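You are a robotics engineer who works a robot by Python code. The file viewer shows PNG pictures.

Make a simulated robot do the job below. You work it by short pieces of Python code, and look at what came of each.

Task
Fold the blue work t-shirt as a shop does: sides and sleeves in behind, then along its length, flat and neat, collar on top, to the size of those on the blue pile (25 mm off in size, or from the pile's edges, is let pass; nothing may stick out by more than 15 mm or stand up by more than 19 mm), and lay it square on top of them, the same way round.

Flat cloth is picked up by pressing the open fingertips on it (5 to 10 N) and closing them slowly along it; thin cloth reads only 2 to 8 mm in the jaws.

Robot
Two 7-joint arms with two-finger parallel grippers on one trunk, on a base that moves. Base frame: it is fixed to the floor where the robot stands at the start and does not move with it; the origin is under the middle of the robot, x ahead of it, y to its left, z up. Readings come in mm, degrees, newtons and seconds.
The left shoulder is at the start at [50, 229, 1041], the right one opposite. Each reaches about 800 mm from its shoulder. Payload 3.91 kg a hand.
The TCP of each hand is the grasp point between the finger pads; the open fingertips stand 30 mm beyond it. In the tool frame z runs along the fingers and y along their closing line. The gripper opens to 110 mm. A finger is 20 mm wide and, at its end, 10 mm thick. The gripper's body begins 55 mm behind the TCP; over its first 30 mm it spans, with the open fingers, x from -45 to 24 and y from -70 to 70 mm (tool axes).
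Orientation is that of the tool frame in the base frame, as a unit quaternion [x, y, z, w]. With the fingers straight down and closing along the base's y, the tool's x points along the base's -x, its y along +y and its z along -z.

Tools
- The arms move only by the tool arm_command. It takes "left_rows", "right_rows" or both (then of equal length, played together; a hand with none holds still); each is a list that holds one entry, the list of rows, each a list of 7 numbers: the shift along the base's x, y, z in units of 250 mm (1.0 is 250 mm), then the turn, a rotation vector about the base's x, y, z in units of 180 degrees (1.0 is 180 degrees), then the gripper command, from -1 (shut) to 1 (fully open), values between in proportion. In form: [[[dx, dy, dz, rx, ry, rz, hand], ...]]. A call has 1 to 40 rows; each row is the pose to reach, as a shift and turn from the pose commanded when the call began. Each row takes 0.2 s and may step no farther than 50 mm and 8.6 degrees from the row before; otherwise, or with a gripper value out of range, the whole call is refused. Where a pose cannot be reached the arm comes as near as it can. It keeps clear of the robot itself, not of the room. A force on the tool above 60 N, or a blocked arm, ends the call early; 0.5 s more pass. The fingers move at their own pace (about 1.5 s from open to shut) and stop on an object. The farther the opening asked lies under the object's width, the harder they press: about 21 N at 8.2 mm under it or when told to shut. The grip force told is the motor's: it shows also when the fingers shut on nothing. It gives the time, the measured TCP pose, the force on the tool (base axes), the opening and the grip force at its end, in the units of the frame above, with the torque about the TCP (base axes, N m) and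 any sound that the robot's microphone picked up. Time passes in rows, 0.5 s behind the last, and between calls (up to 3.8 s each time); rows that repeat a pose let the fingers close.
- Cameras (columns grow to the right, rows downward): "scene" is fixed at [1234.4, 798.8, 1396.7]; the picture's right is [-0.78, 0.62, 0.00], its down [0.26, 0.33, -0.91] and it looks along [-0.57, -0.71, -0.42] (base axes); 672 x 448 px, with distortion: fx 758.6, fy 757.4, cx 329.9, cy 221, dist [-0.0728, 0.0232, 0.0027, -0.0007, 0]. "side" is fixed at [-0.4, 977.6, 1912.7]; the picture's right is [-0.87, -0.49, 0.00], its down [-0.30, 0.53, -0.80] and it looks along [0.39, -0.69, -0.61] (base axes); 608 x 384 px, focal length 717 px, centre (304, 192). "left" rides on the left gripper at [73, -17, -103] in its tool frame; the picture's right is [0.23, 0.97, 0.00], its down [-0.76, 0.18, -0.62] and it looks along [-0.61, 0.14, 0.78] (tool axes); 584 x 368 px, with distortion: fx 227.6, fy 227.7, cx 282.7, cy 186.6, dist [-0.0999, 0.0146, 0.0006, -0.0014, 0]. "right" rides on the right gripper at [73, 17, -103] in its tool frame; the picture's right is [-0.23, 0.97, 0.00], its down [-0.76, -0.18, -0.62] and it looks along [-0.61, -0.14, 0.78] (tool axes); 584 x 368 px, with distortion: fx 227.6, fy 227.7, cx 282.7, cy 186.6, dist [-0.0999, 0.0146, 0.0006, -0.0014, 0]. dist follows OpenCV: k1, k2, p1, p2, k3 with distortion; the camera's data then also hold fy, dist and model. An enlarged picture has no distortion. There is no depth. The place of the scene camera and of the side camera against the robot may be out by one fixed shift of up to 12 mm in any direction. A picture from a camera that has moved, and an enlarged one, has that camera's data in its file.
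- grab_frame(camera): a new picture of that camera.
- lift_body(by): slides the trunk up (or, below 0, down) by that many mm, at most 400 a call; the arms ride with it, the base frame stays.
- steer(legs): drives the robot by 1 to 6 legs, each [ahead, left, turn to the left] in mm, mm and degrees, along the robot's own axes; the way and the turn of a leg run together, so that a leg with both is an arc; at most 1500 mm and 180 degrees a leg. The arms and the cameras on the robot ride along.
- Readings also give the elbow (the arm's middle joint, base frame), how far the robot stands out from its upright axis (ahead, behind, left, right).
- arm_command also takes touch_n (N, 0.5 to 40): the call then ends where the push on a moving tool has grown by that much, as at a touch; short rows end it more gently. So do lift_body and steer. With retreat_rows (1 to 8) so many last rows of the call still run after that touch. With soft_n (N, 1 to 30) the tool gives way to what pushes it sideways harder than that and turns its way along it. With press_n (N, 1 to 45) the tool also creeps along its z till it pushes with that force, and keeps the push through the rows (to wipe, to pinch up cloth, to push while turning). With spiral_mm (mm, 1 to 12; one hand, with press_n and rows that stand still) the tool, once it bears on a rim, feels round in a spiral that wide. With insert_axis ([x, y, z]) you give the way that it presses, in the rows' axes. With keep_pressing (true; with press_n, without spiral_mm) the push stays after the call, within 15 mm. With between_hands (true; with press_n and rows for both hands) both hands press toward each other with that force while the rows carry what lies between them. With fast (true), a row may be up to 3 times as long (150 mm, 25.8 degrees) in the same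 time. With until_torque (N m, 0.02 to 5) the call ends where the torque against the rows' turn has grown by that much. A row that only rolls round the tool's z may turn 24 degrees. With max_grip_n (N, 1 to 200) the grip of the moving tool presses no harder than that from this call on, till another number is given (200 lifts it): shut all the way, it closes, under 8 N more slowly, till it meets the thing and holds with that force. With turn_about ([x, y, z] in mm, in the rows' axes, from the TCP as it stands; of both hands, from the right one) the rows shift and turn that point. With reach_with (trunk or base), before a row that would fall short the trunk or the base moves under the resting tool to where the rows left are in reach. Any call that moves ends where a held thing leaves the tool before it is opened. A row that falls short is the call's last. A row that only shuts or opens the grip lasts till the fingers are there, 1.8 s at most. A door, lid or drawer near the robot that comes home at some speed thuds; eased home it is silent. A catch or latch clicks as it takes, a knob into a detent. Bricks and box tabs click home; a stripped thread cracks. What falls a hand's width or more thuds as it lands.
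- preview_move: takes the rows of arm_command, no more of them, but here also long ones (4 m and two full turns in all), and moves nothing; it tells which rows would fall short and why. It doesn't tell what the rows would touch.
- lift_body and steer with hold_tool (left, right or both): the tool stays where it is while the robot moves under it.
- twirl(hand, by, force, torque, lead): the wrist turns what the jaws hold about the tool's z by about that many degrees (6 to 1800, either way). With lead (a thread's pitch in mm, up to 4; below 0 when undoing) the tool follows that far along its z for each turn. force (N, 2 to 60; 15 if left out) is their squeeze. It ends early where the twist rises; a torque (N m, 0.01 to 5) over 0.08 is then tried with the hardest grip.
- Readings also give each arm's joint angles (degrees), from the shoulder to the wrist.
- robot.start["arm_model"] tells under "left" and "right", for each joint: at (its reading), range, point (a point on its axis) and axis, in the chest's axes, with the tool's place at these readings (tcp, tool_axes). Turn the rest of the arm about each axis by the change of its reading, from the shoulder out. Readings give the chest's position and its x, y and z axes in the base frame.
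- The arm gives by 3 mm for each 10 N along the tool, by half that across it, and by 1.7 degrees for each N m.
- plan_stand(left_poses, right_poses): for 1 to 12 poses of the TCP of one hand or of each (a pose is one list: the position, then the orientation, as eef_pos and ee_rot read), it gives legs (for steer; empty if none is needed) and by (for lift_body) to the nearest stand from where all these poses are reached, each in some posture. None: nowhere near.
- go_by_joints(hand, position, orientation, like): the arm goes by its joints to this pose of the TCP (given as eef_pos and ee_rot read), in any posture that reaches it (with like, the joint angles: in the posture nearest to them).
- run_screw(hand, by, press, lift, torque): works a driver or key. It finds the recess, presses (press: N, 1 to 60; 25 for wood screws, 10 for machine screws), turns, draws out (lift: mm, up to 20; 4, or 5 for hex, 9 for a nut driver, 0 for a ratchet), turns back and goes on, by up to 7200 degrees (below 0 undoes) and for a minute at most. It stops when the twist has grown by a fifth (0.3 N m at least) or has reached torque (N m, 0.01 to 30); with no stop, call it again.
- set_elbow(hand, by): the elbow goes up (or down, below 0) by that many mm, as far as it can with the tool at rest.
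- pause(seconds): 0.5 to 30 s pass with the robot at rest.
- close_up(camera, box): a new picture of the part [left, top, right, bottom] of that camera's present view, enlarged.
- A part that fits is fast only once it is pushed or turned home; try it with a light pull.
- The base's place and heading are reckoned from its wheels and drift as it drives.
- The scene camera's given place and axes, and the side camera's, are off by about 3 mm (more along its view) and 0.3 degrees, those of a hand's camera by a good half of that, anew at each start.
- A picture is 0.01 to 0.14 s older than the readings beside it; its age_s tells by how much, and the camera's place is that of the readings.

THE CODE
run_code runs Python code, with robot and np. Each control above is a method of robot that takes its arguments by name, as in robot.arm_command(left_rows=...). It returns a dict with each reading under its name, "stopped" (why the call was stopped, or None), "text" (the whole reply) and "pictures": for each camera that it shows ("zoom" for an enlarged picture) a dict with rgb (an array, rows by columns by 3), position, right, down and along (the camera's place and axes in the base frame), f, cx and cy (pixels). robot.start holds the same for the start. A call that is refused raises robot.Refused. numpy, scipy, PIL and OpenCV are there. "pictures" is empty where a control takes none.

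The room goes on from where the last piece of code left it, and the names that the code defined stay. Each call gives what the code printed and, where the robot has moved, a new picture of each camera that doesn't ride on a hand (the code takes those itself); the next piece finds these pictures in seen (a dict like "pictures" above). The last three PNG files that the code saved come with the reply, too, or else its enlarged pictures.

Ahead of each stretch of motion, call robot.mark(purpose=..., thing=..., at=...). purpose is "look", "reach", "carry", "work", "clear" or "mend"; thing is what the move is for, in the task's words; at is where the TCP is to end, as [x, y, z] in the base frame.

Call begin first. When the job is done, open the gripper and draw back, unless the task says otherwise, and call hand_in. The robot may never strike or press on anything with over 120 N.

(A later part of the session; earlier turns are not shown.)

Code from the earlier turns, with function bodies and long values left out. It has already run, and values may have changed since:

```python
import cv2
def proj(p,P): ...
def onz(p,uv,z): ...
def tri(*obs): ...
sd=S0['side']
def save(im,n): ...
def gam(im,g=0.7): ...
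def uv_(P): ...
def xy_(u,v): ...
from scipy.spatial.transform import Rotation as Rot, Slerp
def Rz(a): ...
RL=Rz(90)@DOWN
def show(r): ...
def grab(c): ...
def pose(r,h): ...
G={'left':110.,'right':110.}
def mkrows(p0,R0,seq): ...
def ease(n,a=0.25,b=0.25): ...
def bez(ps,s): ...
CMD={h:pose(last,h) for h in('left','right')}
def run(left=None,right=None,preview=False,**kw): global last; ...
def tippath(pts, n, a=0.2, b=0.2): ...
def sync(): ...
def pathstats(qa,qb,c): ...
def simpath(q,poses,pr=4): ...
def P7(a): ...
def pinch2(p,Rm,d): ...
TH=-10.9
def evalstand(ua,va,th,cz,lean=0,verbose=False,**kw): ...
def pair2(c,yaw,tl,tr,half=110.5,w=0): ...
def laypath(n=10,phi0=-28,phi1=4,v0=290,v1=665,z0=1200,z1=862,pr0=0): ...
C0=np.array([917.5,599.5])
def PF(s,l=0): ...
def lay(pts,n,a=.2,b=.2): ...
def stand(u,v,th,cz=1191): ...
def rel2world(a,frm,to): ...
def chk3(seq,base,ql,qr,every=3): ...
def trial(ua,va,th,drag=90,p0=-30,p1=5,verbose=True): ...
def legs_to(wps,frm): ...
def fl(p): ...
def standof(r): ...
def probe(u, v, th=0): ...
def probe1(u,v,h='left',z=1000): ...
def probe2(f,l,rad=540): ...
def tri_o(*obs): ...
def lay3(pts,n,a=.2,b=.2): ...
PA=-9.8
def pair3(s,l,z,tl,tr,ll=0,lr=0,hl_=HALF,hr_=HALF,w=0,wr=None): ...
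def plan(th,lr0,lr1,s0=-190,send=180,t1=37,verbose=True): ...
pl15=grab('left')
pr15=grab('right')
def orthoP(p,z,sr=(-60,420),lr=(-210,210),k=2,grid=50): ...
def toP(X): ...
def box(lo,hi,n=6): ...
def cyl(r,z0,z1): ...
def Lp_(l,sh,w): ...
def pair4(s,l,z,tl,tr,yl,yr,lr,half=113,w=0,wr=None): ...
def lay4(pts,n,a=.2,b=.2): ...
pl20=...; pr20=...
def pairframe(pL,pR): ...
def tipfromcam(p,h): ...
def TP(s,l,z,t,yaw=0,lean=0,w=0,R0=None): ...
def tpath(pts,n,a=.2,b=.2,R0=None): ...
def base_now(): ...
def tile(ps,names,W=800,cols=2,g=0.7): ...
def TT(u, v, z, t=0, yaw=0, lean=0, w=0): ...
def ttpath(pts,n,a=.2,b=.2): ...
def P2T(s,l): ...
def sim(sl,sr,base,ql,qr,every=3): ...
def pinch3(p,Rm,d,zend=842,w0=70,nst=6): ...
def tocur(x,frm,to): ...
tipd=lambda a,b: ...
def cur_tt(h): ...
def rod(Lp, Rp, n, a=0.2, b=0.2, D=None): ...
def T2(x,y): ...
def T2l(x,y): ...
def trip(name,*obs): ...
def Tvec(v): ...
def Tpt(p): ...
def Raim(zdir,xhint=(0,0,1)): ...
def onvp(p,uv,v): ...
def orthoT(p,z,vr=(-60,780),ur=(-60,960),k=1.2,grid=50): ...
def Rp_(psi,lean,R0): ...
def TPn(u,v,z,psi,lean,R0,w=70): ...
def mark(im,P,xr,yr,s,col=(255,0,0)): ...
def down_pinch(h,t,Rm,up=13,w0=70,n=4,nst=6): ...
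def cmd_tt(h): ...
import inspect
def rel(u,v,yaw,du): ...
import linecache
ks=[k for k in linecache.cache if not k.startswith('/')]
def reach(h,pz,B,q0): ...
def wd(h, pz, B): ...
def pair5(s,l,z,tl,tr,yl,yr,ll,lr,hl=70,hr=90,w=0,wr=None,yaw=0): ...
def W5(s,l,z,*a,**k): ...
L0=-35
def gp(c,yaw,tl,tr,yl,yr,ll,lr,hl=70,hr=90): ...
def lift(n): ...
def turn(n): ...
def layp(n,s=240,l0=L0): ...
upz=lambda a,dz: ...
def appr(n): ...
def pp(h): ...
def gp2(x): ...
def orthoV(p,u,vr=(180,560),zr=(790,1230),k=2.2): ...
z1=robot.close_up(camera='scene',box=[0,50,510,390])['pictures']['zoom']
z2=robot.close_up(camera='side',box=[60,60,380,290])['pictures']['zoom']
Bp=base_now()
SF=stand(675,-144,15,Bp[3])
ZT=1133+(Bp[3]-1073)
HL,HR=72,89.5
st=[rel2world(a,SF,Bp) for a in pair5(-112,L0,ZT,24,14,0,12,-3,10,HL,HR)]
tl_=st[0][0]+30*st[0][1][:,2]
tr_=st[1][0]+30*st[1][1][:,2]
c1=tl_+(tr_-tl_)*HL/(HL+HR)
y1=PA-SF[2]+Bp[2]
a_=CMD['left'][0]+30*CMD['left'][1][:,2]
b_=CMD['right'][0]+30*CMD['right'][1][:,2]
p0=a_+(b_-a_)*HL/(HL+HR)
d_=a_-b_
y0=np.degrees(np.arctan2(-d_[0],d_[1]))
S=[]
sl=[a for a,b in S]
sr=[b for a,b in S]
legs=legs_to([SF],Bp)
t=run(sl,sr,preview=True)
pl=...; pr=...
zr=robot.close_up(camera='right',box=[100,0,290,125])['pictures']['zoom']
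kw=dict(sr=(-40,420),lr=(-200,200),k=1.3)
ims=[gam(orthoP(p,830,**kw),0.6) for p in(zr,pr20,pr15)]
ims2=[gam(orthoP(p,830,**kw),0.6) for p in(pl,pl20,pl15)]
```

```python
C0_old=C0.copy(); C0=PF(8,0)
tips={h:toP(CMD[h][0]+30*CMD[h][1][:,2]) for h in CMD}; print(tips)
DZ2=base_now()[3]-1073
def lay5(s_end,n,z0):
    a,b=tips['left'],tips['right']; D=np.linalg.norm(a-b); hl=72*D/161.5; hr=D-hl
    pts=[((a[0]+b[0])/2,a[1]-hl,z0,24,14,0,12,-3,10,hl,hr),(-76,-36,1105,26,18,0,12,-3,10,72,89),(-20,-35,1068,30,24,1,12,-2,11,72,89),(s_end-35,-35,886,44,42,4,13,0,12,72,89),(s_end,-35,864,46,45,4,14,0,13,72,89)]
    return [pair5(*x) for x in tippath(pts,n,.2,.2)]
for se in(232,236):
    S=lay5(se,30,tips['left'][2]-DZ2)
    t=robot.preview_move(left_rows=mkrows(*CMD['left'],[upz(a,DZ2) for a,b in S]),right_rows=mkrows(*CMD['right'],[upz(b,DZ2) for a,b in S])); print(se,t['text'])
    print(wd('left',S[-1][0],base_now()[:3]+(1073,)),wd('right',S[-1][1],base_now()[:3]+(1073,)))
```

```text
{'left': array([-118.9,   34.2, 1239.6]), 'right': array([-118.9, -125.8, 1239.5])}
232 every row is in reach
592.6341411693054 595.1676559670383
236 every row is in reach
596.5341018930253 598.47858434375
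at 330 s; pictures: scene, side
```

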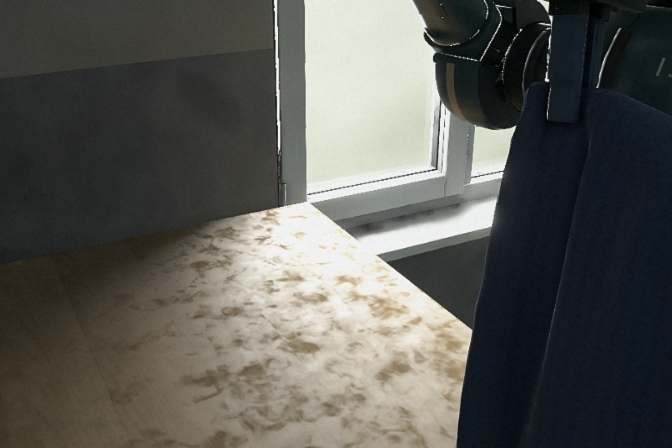

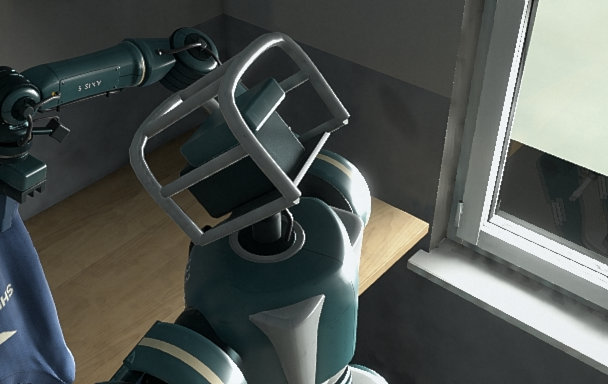

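```python
robot.mark(purpose='carry',thing='blue work t-shirt onto the blue pile',at=[float(x) for x in S[-1][0][0]])
last=robot.lift_body(by=-float(DZ2)); show(last); sync()
tips={h:toP(CMD[h][0]+30*CMD[h][1][:,2]) for h in CMD}; print(tips)
if last['stopped'] is None and min(last['left_finger_force'],last['right_finger_force'])>6:
    S=lay5(236,32,(tips['left'][2]+tips['right'][2])/2)
    sl=[a for a,b in S]; sr=[b for a,b in S]
    if 'every row' in run(sl,sr,preview=True):
        r=run(sl,sr)
        print({h:toP(pose(last,h)[0]+30*pose(last,h)[1][:,2]) for h in CMD})
pl=grab('left'); pr=grab('right')
save(tile([pl,pr],['left','right'],W=900,g=0.6),'a.png')
z2=robot.close_up(camera='side',box=[0,264,190,384])['pictures']['zoom']
save(cv2.resize(gam(z2['rgb'],0.6),None,fx=1.6,fy=1.6,interpolation=cv2.INTER_CUBIC),'b.png')
save(np.concatenate([gam(orthoP(z2,815,sr=(-150,330),lr=(-260,160),k=1.5),0.6),gam(orthoP(pr,835,sr=(-150,330),lr=(-260,160),k=1.5),0.6)],1),'c.png')
```

```text
time 331.6 | stopped None | left_eef_pos [802.5, 655.9, 1160.6] | right_eef_pos [779.8, 489.4, 1161.9] | left_contact_force [-0.6, -0.2, -1.0] | right_contact_force [-0.1, -0.3, -1.6] | left_grip_width 6.4 | right_grip_width 7.5 | left_finger_force 9.1 | right_finger_force 16.0 | left_joint angles [120.5, 58.0, -78.8, 101.0, -75.9, 100.4, -56.8] | right_joint angles [132.2, 0.4, -91.9, 74.1, -60.1, 87.0, 166.6] | robot x, y, heading [373.3, 358.9, 3.9] | chest position [378.4, 360.1, 1072.8] | 
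elbows uv [1192.3  -69.9 1168. ] [ 541.1  181.9 1280.9]
  + stops so far 3
{'left': array([-118.8,   34.2, 1133.2]), 'right': array([-119. , -125.5, 1133.2])}
left max step (np.float64(17.4), np.float64(1.3)); right max step (np.float64(17.4), np.float64(1.7)); every row is in reach
left max step (np.float64(17.4), np.float64(1.3)); right max step (np.float64(17.4), np.float64(1.7)); 
time 338.5 | stopped None | left_eef_pos [1141.6, 596.6, 884.4] | right_eef_pos [1116.4, 426.7, 884.2] | left_contact_force [-1.5, 0.0, 0.1] | right_contact_force [-0.6, 0.3, -1.0] | left_grip_width 6.4 | right_grip_width 7.5 | left_finger_force 10.3 | right_finger_force 15.6 | left_joint angles [83.8, 14.2, -87.6, 33.3, -104.6, 40.3, -75.2] | right_joint angles [89.7, -5.4, -110.3, 31.1, -93.1, 36.1, 131.3] | robot x, y, heading [373.3, 358.9, 3.9] | chest position [378.2, 359.9, 1073.7] | 
elbows uv [1040.5  125.4 1040.9] [ 590.5  247.9 1064.8]
  + left joints allow a turn about the tool's z of [90.0, -250.0]
  + right joints allow a turn about the tool's z of [40.0, -300.0]
  + stops so far 3
{'left': array([234.9,  36.9, 863.6]), 'right': array([ 235.8, -124.9,  863.5])}
at 339 s; pictures: scene, side, a.png, b.png, c.png
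```

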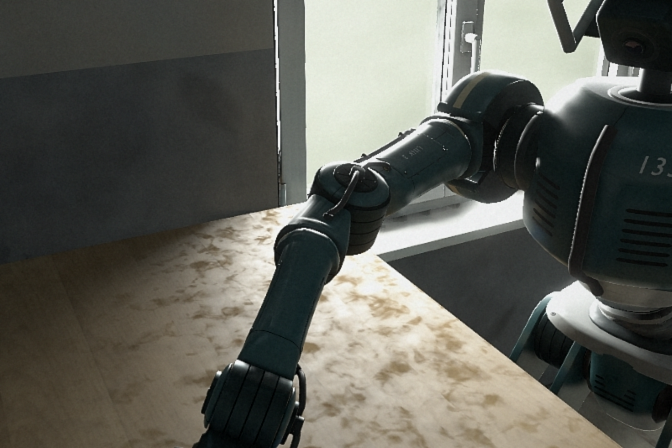

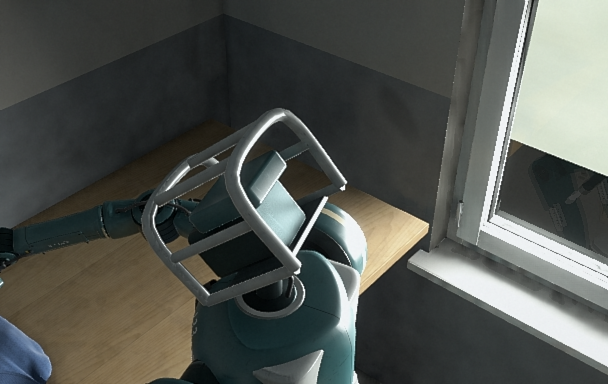

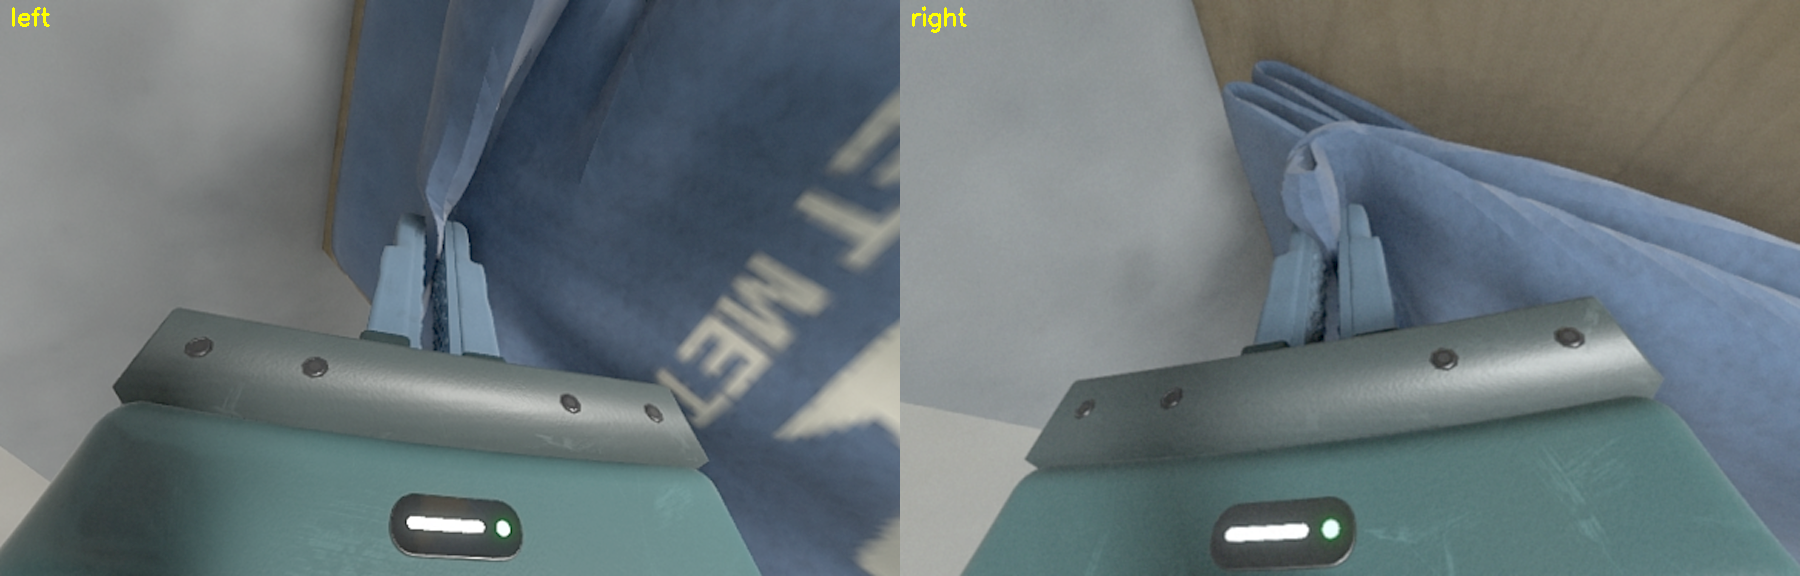

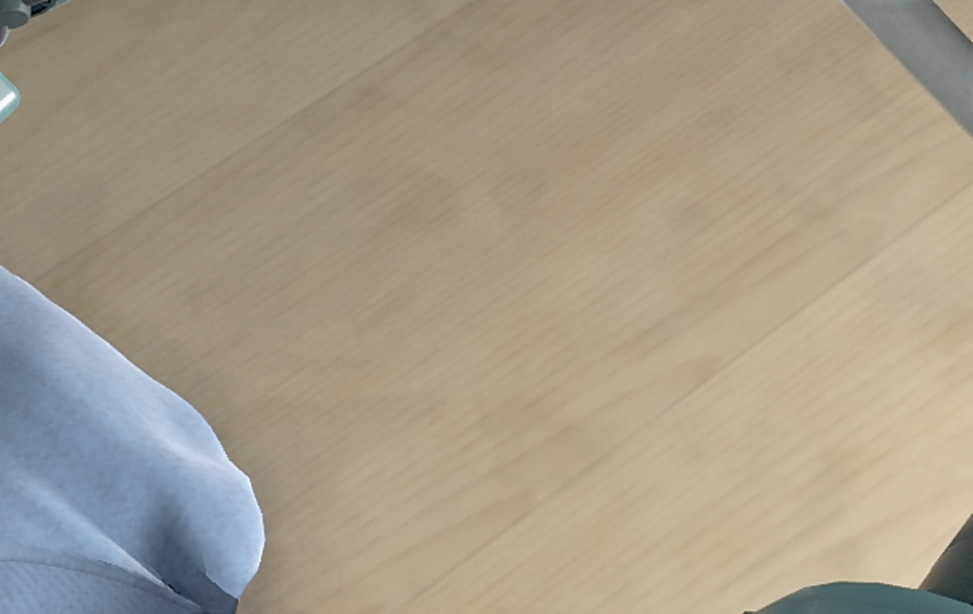

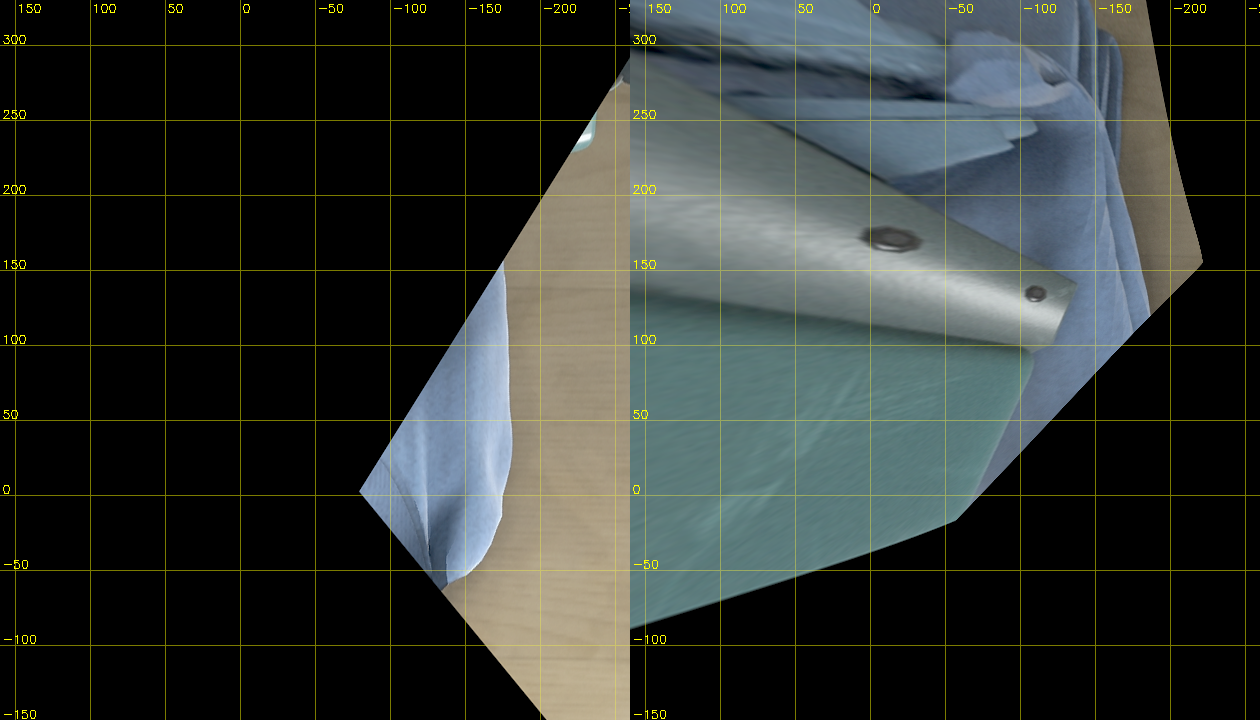

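```python
Bn=base_now(); bx=last['robot x, y, heading']; bu=uv_(np.r_[bx[:2],0]); print(bu)
for th in(5,0,-5,-10,-15,-20,-25,-30):
    B=stand(bu[0],bu[1]+4,th,1073)
    print(th,'L46 %.0f L35 %.0f L25 %.0f | R look %.0f'%(wd('left',TP(305,72,864,46,4),B),wd('left',TP(310,72,864,35,4),B),wd('left',TP(315,72,864,25,4),B),wd('right',TP(45,-205,1080,28,5,20),B)))
def fakecam(h,pz):
    s=-1 if h=='left' else 1
    Ct=np.array([[-0.23*s,0.97,0],[-0.76,-0.18*s,-0.62],[-0.61,-0.14*s,0.78]]).T
    Cw=pz[1]@Ct; q=dict(pr if h=='right' else pl); q['position']=pz[0]+pz[1]@np.array([73,17*s,-103.]); q['right'],q['down'],q['along']=Cw.T; return q
q=fakecam('right',TP(45,-205,1080,28,5,20))
print(proj(q,np.array([np.r_[PF(s,l),850] for s,l in[(-70,-175),(-70,100),(350,-140),(350,140),(0,140)]])))
seq=[TP(239,-126,868,45,14,13,20),TP(242,-127,872,45,14,13,36),TP(243,-129,873,45,14,13,42)]
seq+=tpath([(243,-129,873,45,14,13,42),(246,-188,884,44,14,13,42),(225,-215,935,41,13,14,50),(135,-215,1025,34,9,17,62),(45,-205,1080,28,5,20,70)],13,.15,.25)
run(right=seq,preview=True)
```

```text
[ 672.  -148.4    0. ]
5 L46 635 L35 669 L25 706 | R look 508
0 L46 617 L35 651 L25 688 | R look 526
-5 L46 599 L35 633 L25 670 | R look 543
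-10 L46 583 L35 617 L25 654 | R look 560
-15 L46 569 L35 602 L25 639 | R look 576
-20 L46 556 L35 589 L25 625 | R look 592
-25 L46 545 L35 578 L25 614 | R look 607
-30 L46 536 L35 569 L25 604 | R look 621
[[454.5  40.4]
 [393.  169.7]
 [184.   39. ]
 [232.4 138.7]
 [358.1 171.1]]
right max step (np.float64(37.3), np.float64(2.2)); every row is in reach
at 339 s; pictures: scene, side
```

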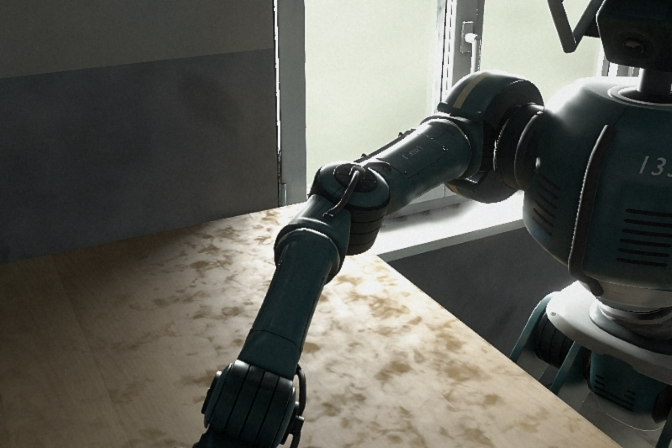

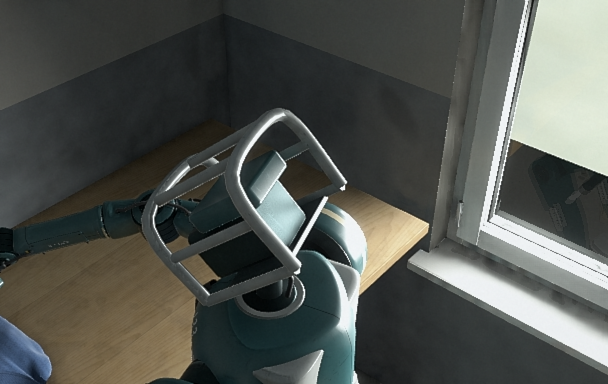

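```python
robot.mark(purpose='clear',thing='blue work t-shirt',at=[float(x) for x in seq[-1][0].round()])
r=run(right=seq)
pr=grab('right'); pl=grab('left')
zr=robot.close_up(camera='right',box=[160,0,480,200])['pictures']['zoom']; prA=pr; zrA=zr
save(cv2.resize(gam(zr['rgb'],0.6),None,fx=2.2,fy=2.2,interpolation=cv2.INTER_CUBIC),'a.png')
save(gam(orthoP(zr,845,sr=(-120,400),lr=(-240,200),k=1.9),0.6),'b.png')
```

```text
right max step (np.float64(37.3), np.float64(2.2)); 
time 342.2 | stopped None | left_eef_pos [1141.5, 596.9, 884.3] | right_eef_pos [920.4, 379.0, 1104.3] | left_contact_force [-1.2, -0.3, -0.1] | right_contact_force [0.1, -0.4, -0.8] | left_grip_width 6.4 | right_grip_width 68.2 | left_finger_force 9.6 | right_finger_force 0.1 | left_joint angles [83.8, 14.3, -87.6, 33.4, -104.7, 40.3, -75.1] | right_joint angles [125.3, 21.8, -104.0, 87.3, -77.6, 64.1, 160.2] | robot x, y, heading [373.3, 358.9, 3.9] | chest position [378.1, 360.0, 1073.3] | 
elbows uv [1041.4  125.5 1041.1] [ 434.   224.  1239.9]
  + right joints allow a turn about the tool's z of [10.0, -330.0]
  + stops so far 3
at 342 s; pictures: scene, side, a.png, b.png
```

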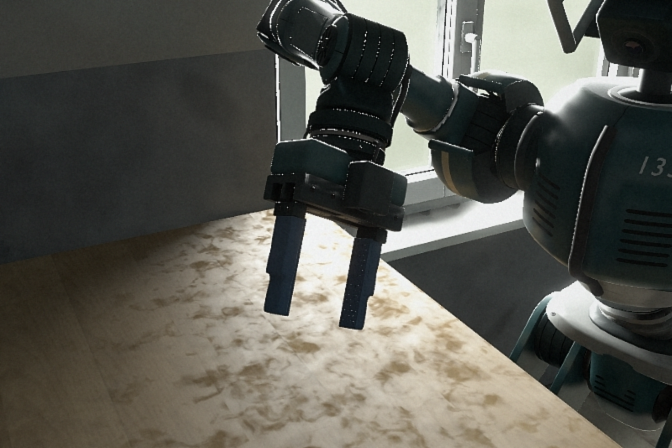

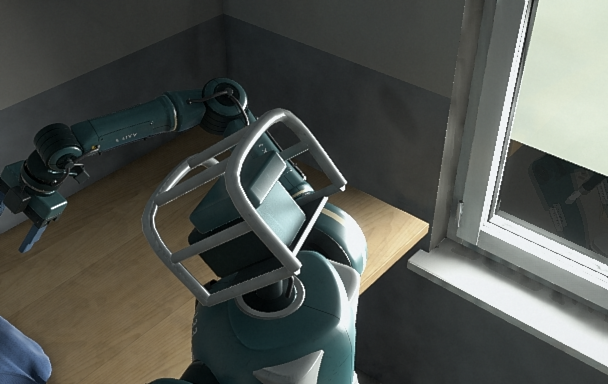

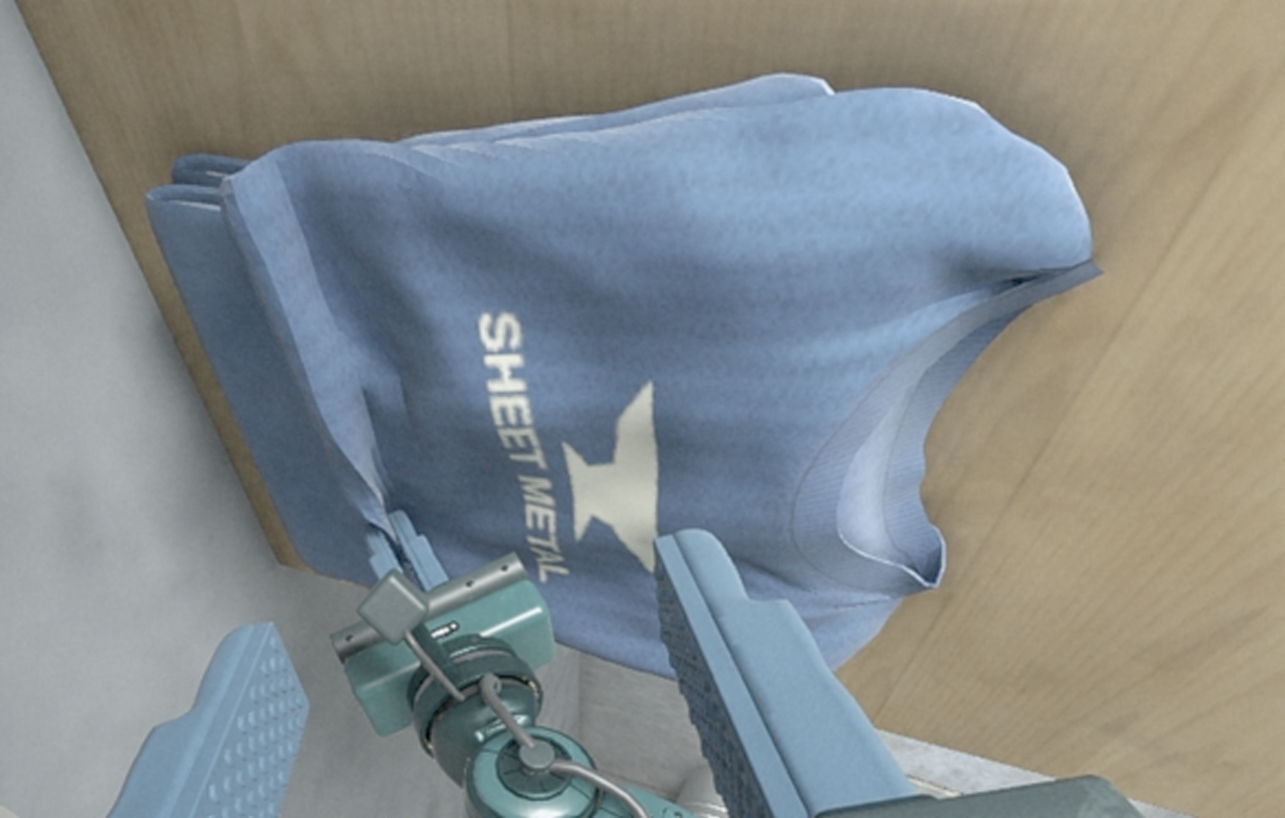

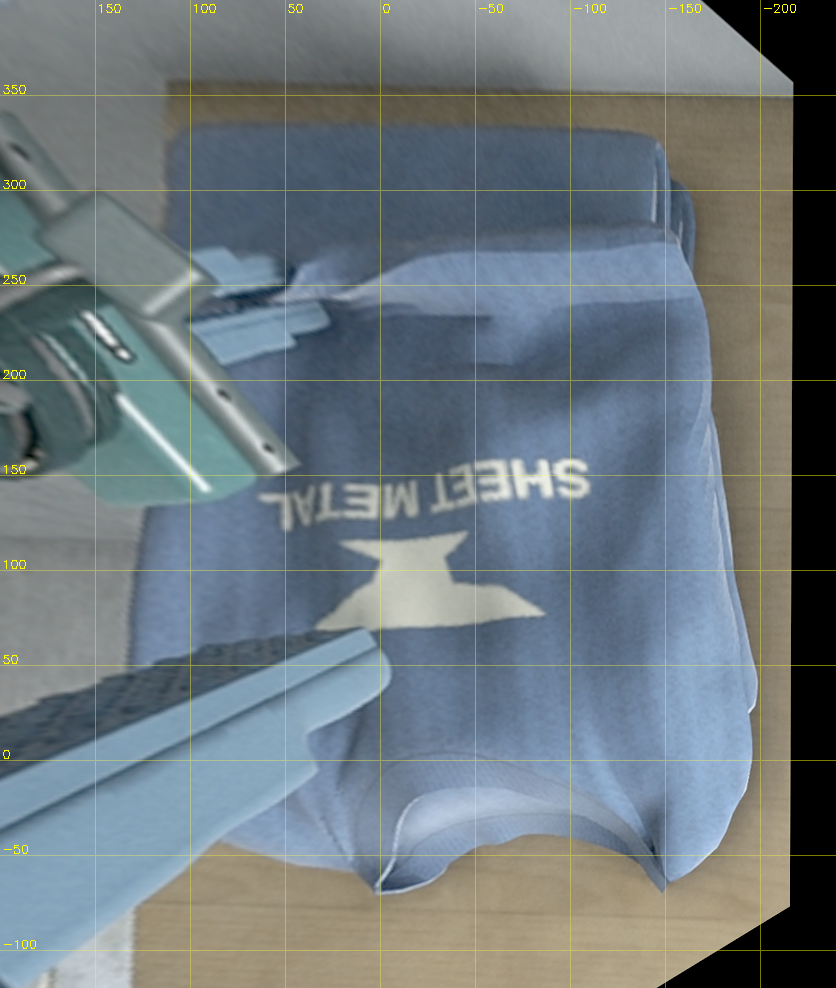

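```python
z2=robot.close_up(camera='side',box=[0,304,120,384])['pictures']['zoom']; sdA=z2
print(z2['rgb'].shape, zr['rgb'].shape, toP(zr['position']),toP(z2['position']),toP(pl['position']))
save(cv2.resize(gam(z2['rgb'],0.6),None,fx=2,fy=2,interpolation=cv2.INTER_CUBIC),'a.png')
save(cv2.resize(gam(pl['rgb'],0.6),None,fx=2,fy=2,interpolation=cv2.INTER_CUBIC),'b.png')
print('side cam: pile corner (old frame)',toP(onz(sd,(14,355),821))+[8,0,0])
```

```text
(384, 608, 3) (372, 584, 3) [  -7.7 -323.1 1160. ] [-976.9  216.4 1912.7] [155.9 -41.4 968.1]
side cam: pile corner (old frame) [  44.9 -133.5  821. ]
at 342 s; pictures: a.png, b.png
```

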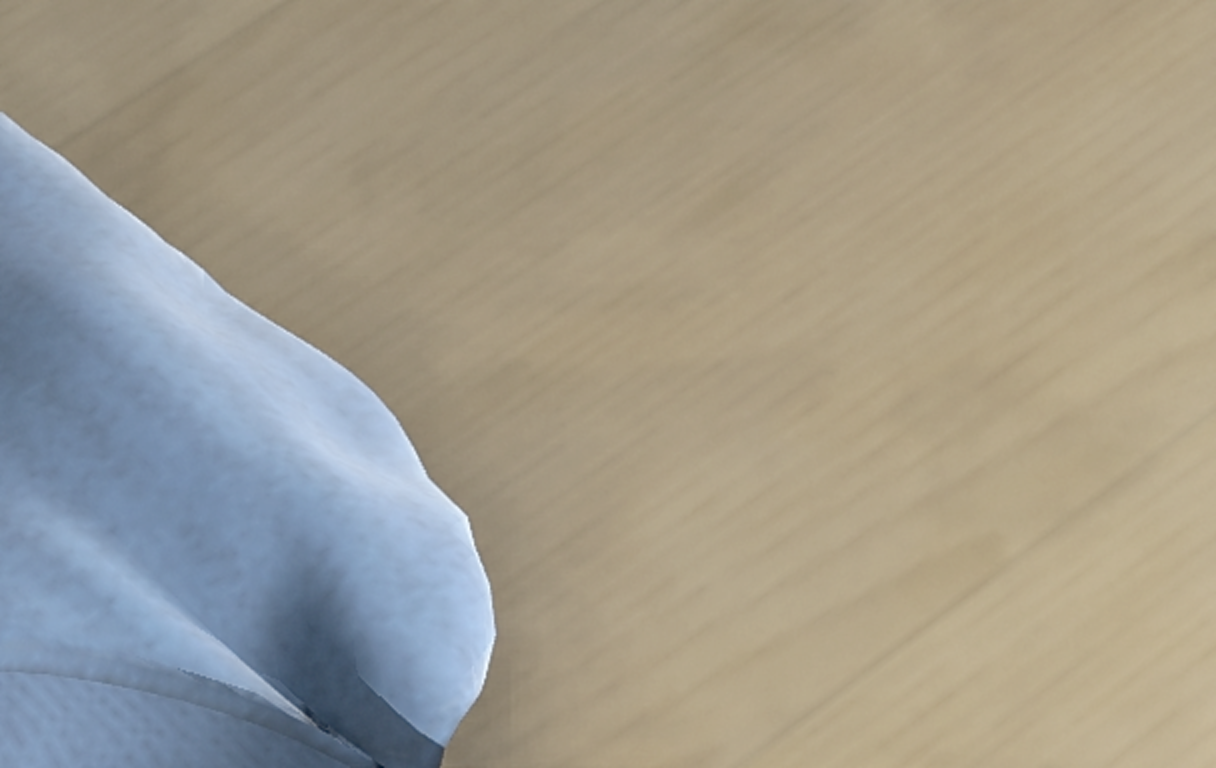

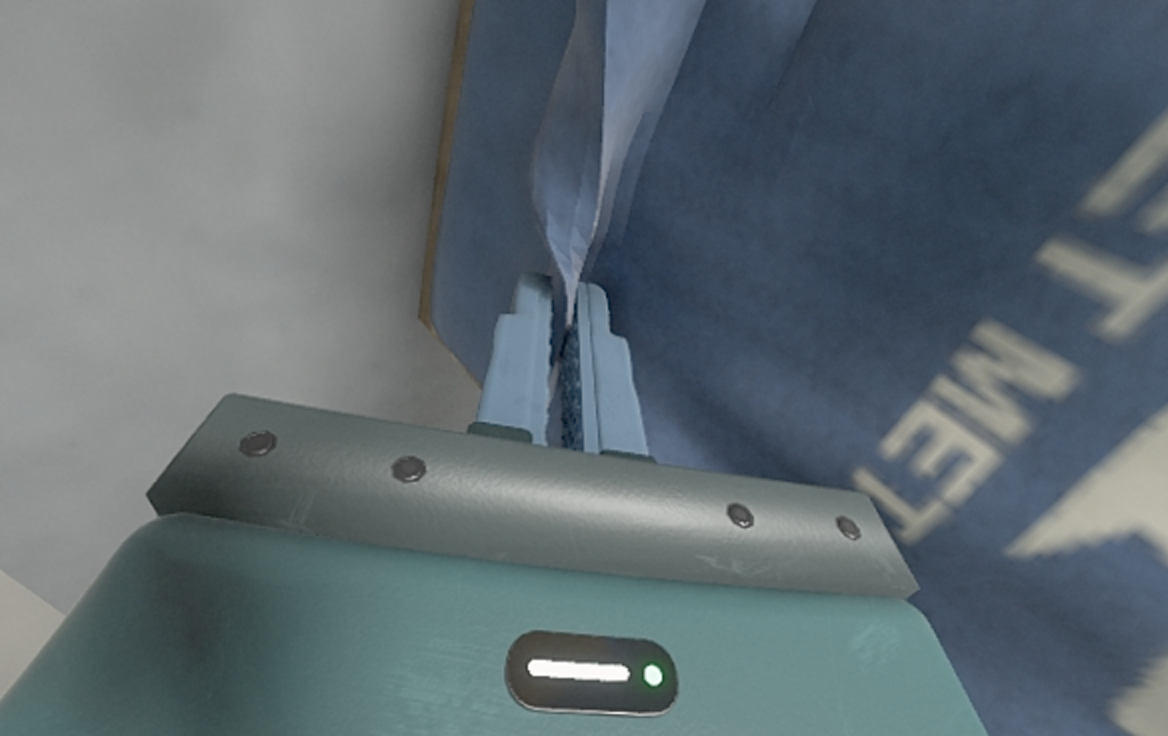

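```python
o=tri((pl,np.array((1006,554))/2),(zr,np.array((576,541))/2.2)); print('anvil foot L',toP(o[0]),o[1])
o=tri((z2,np.array((443,748))/2),(zr,np.array((1090,260))/2.2)); print('neck R',toP(o[0]),o[1])
o=tri((z2,np.array((467,516))/2),(zr,np.array((976,103))/2.2)); print('shoulder R',toP(o[0]),o[1])
o=tri((z2,np.array((483,688))/2),(zr,np.array((1066,168))/2.2)); print('shoulder R2',toP(o[0]),o[1])
for z in(830,840,850,860):
    print(z,'left edge',[toP(onz(zr,np.array(q)/2.2,z))[:2].round() for q in[(560,645),(620,668),(670,680),(835,668),(880,632)]])
for z in(803,810,820,830,845):
    print(z,'right edge',[toP(onz(zr,np.array(q)/2.2,z))[:2].round() for q in[(790,72),(880,88),(600,117),(420,134),(330,140),(222,180)]])
for z in(810,820,830):
    print(z,'side: right edge',[toP(onz(z2,np.array(q)/2,z))[:2].round() for q in[(2,113),(205,272),(365,380),(467,516)]])
for z in(805,812,820): print(z,'neck L',toP(onz(zr,np.array((938,588))/2.2,z))[:2],'neck R',toP(onz(zr,np.array((1102,270))/2.2,z))[:2])
```

```text
anvil foot L [108.4  12.  858.4] [array([ 1.5, -8.2]), array([0.7, 2.8])]
neck R [ -67.8 -136.6  820.9] [array([6.4, 0.4]), array([-3.4,  2.6])]
shoulder R [ -15.5 -176.7  812.3] [array([7.1, 0.5]), array([-3.8,  3.7])]
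shoulder R2 [ -49.6 -155.9  805.7] [array([9. , 0.3]), array([-4.9,  4.2])]
830 left edge [array([136., 147.]), array([ 90., 157.]), array([ 53., 156.]), array([-45., 100.]), array([-59.,  60.])]
840 left edge [array([131., 133.]), array([ 87., 142.]), array([ 51., 141.]), array([-44.,  87.]), array([-58.,  48.])]
850 left edge [array([127., 119.]), array([ 84., 128.]), array([ 50., 127.]), array([-43.,  75.]), array([-56.,  37.])]
860 left edge [array([123., 105.]), array([ 81., 113.]), array([ 48., 112.]), array([-41.,  62.]), array([-54.,  25.])]
803 right edge [array([  45., -182.]), array([  14., -179.]), array([ 114., -167.]), array([ 196., -158.]), array([ 243., -154.]), array([ 314., -133.])]
810 right edge [array([  44., -185.]), array([  13., -181.]), array([ 112., -170.]), array([ 192., -161.]), array([ 238., -157.]), array([ 307., -137.])]
820 right edge [array([  42., -189.]), array([  13., -185.]), array([ 108., -174.]), array([ 186., -166.]), array([ 231., -162.]), array([ 298., -142.])]
830 right edge [array([  41., -193.]), array([  12., -189.]), array([ 105., -179.]), array([ 181., -170.]), array([ 224., -167.]), array([ 289., -148.])]
845 right edge [array([  38., -199.]), array([  11., -196.]), array([ 100., -185.]), array([ 172., -177.]), array([ 214., -174.]), array([ 276., -156.])]
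810 side: right edge [array([ 160., -178.]), array([  87., -179.]), array([  36., -184.]), array([ -11., -176.])]
820 side: right edge [array([ 150., -174.]), array([  77., -176.]), array([  26., -180.]), array([ -20., -172.])]
830 side: right edge [array([ 140., -170.]), array([  68., -172.]), array([  17., -176.]), array([ -29., -169.])]
805 neck L [-80.1  44. ] neck R [ -77.3 -127. ]
812 neck L [-78.6  36.7] neck R [ -75.9 -130.9]
820 neck L [-77.   28.5] neck R [ -74.4 -135.3]
at 342 s; pictures: none, as the robot has not moved
```

```python
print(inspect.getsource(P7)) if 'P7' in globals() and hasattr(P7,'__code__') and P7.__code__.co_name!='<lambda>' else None
P7_=lambda a:[*map(float,a[0]),*map(float,Rot.from_matrix(a[1]).as_quat())]
for t_ in(46,40,33):
    r=robot.plan_stand(left_poses=[P7_(CMD['left']),P7_(TP(308,73,864,t_,4))]); print(t_,r['text'])
ql=np.array(last['left_joint angles'],float); qr=np.array(last['right_joint angles'],float)
for th in(8,0,-8,-17):
    B=(bx[0],bx[1],th+TH,1073.3); B=(B[0]+5*np.cos(np.radians(B[2])),B[1]+5*np.sin(np.radians(B[2])),B[2],B[3])
    ql,qr,w=sim([CMD['left']],[CMD['right']],B,ql,qr,1)
sim([TP(306,73,864,42,4)],[CMD['right']],B,ql,qr,1)
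print(cur_tt('left'))
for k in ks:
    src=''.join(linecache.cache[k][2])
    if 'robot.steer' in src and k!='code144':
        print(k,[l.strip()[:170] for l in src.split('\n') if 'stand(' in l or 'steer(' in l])
```

```text
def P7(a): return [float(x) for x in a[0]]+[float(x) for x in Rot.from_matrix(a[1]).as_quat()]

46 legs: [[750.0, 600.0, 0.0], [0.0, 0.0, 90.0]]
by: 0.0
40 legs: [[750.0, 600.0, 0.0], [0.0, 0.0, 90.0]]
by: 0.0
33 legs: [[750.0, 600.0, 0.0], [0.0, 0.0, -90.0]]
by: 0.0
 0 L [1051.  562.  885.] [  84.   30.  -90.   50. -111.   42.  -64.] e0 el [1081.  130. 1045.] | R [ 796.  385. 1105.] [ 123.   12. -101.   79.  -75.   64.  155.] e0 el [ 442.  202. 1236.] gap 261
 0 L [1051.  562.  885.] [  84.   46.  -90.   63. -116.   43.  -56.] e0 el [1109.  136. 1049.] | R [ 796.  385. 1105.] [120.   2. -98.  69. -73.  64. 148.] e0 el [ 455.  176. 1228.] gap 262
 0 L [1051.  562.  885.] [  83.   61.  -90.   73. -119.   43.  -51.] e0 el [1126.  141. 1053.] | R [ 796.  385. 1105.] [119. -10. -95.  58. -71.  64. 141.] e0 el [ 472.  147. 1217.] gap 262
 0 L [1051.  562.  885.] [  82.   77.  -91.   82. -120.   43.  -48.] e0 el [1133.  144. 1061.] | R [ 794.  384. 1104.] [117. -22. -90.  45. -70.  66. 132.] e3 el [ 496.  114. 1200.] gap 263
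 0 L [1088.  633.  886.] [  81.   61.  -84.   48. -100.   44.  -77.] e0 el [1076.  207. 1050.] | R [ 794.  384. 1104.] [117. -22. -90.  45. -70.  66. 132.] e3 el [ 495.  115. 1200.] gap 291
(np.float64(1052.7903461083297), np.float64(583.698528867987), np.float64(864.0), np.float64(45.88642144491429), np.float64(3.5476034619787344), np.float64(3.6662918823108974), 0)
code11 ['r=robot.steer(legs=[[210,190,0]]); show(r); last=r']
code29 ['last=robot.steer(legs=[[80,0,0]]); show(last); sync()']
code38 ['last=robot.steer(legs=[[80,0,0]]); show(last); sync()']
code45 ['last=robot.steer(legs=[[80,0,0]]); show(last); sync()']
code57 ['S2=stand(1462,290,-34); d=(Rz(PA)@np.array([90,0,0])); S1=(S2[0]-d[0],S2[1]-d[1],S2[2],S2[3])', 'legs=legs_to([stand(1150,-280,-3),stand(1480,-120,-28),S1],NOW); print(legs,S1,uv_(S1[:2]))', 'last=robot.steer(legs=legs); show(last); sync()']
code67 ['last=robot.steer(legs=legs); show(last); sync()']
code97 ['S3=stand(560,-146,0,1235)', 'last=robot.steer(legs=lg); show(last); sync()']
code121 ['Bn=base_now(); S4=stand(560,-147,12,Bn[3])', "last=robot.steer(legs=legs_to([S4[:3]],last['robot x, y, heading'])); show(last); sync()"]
at 342 s; pictures: scene, side
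```

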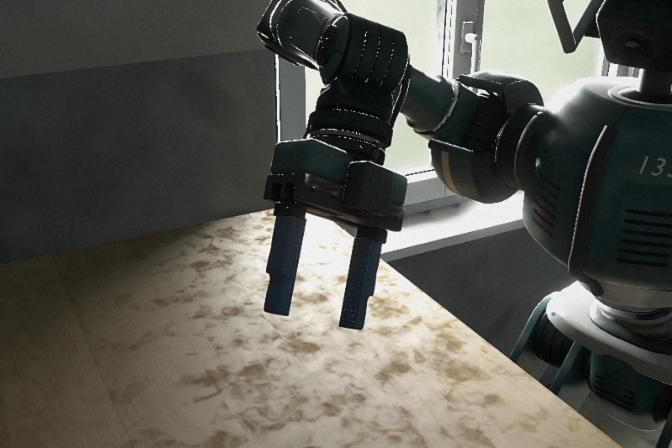

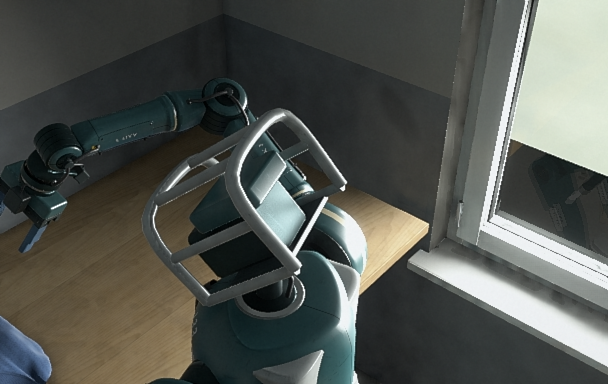

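```python
robot.mark(purpose='carry',thing='blue work t-shirt onto the blue pile',at=[float(x) for x in TP(306,73,864,44,4)[0]])
last=robot.steer(legs=[[0,0,-28]],hold_tool='both'); show(last); sync()
print({h:toP(CMD[h][0]+30*CMD[h][1][:,2]) for h in CMD}, uv_(np.r_[base_now()[:2],0]), base_now()[2]-TH)
pr=grab('right'); pl=grab('left')
zr=robot.close_up(camera='right',box=[160,0,480,200])['pictures']['zoom']; zrB=zr
save(cv2.resize(gam(zr['rgb'],0.6),None,fx=2.2,fy=2.2,interpolation=cv2.INTER_CUBIC),'a.png')
save(np.concatenate([gam(orthoP(p,830,sr=(-120,400),lr=(-240,200),k=1.6),0.6) for p in(zrA,zr)],1),'b.png')
```

```text
time 346.7 | stopped None | left_eef_pos [1142.5, 594.7, 884.7] | right_eef_pos [920.5, 377.8, 1104.1] | left_contact_force [-1.2, -0.7, -0.3] | right_contact_force [0.0, -0.8, -0.6] | left_grip_width 6.4 | right_grip_width 68.2 | left_finger_force 9.4 | right_finger_force 0.0 | left_joint angles [84.2, 70.0, -92.5, 79.2, -119.5, 43.1, -48.0] | right_joint angles [117.7, -17.0, -92.1, 50.5, -70.2, 65.8, 135.9] | robot x, y, heading [378.0, 363.5, -24.3] | chest position [378.7, 360.0, 1072.6] | 
elbows uv [1133.6  144.2 1059.1] [ 487.   128.3 1207. ]
  + stops so far 3
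{'left': array([236.1,  35. , 863.9]), 'right': array([  44.9, -206.7, 1079.2])} [ 674.1 -143.3    0. ] -13.4
at 347 s; pictures: scene, side, a.png, b.png
```

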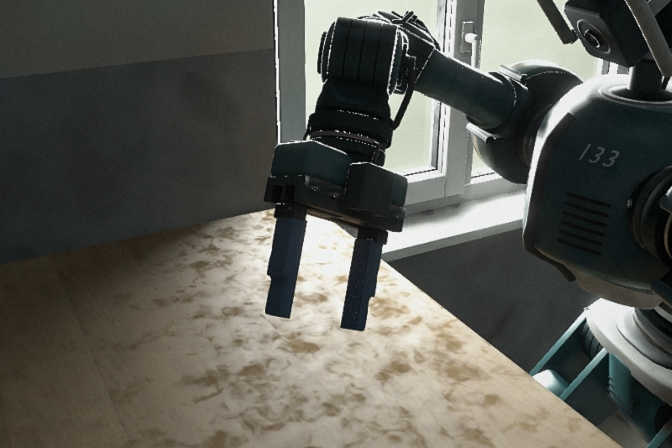

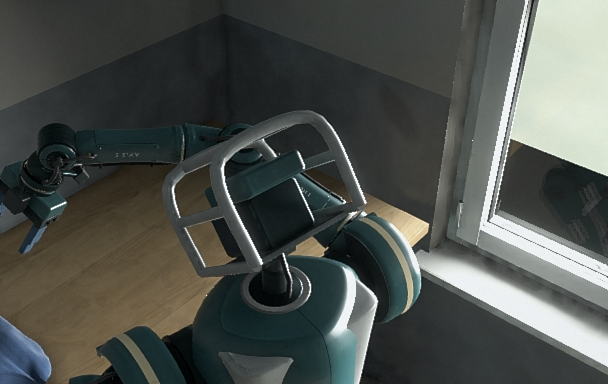

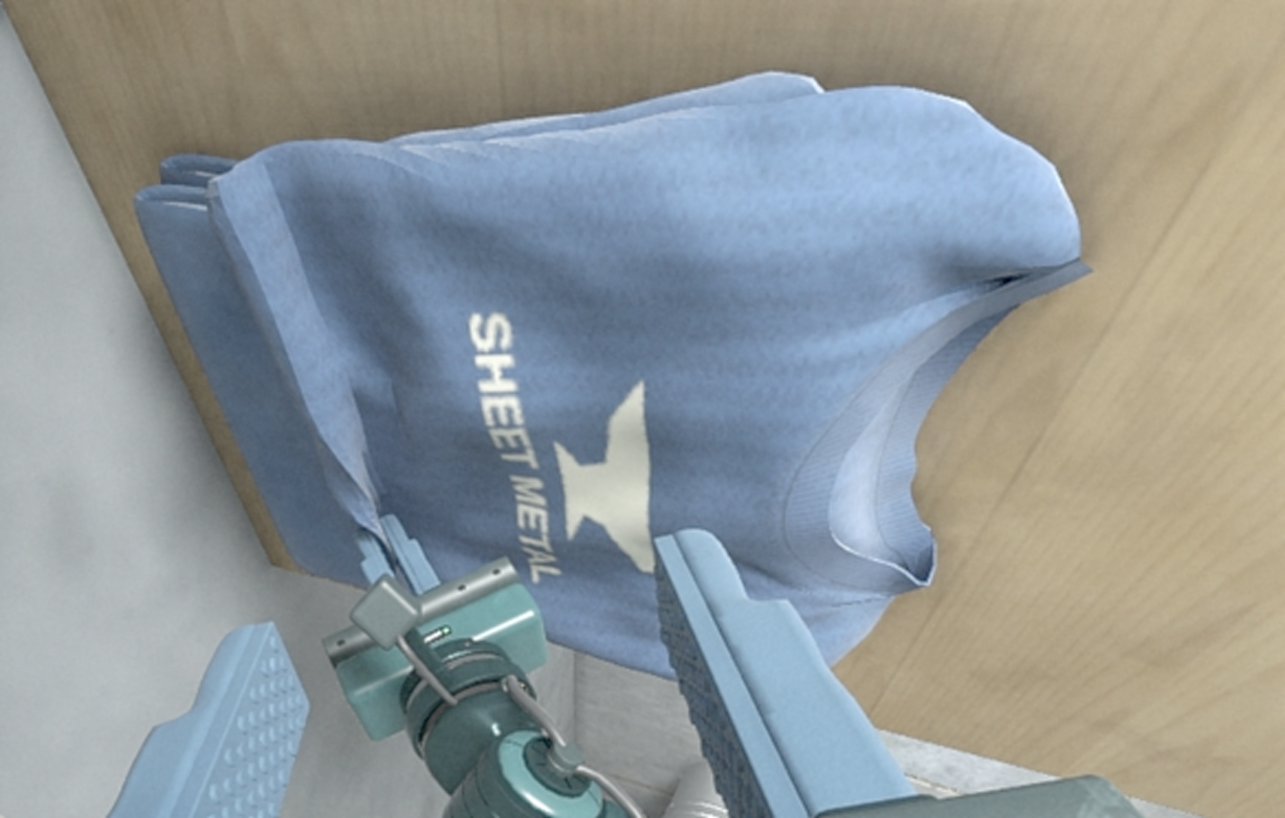

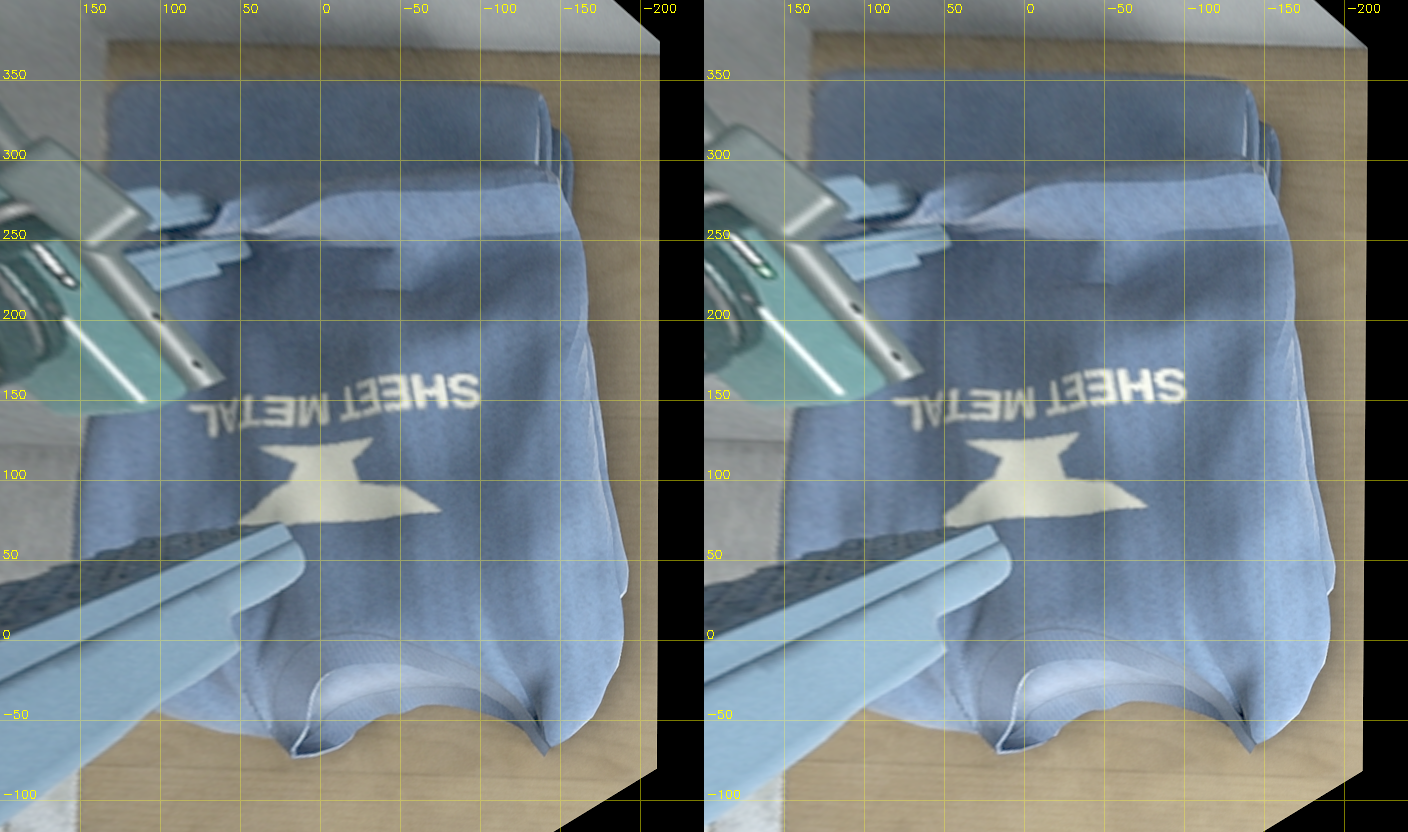

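```python
def cur_tp(h):
    p,Rm=CMD[h]; tip=toP(p+30*Rm[:,2]); A=Rz(-PA)@Rm@RL.T
    e=Rot.from_matrix(A).as_euler('ZYX',degrees=True)
    return (tip[0],tip[1],tip[2],-e[1],e[0],e[2],G[h])
c=cur_tp('left'); print(np.round(c,1))
seq=tpath([c,(282,58,864,45,3,0,0)],9,.25,.25)
if 'every row' in run(left=seq,preview=True):
    robot.mark(purpose='carry',thing='blue work t-shirt onto the blue pile',at=[float(x) for x in TP(308,71,864,44,3)[0]])
    r=run(left=seq)
    zr=robot.close_up(camera='right',box=[160,0,480,200])['pictures']['zoom']; zrC=zr
    save(cv2.resize(gam(zr['rgb'],0.6),None,fx=2.2,fy=2.2,interpolation=cv2.INTER_CUBIC),'a.png')
    save(np.concatenate([gam(orthoP(p,845,sr=(-120,400),lr=(-240,200),k=1.6),0.6) for p in(zrB,zr)],1),'b.png')
```

```text
[236.1  35.  863.9  46.    3.9  -0.1   0. ]
left max step (np.float64(7.6), np.float64(0.2)); every row is in reach
left max step (np.float64(7.6), np.float64(0.2)); 
time 348.9 | stopped None | left_eef_pos [1191.4, 609.7, 885.1] | right_eef_pos [920.3, 377.8, 1104.2] | left_contact_force [-1.6, -0.9, -0.3] | right_contact_force [0.0, -0.6, -0.6] | left_grip_width 6.5 | right_grip_width 68.2 | left_finger_force 9.9 | right_finger_force 0.0 | left_joint angles [83.8, 61.8, -90.7, 60.2, -107.1, 40.6, -65.0] | right_joint angles [117.8, -17.0, -92.1, 50.6, -70.2, 65.8, 136.0] | robot x, y, heading [378.0, 363.5, -24.3] | chest position [378.7, 360.0, 1072.6] | 
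elbows uv [1104.5  177.4 1055. ] [ 487.   128.3 1207. ]
  + left joints allow a turn about the tool's z of [100.0, -240.0]
  + stops so far 3
at 349 s; pictures: scene, side, a.png, b.png
```

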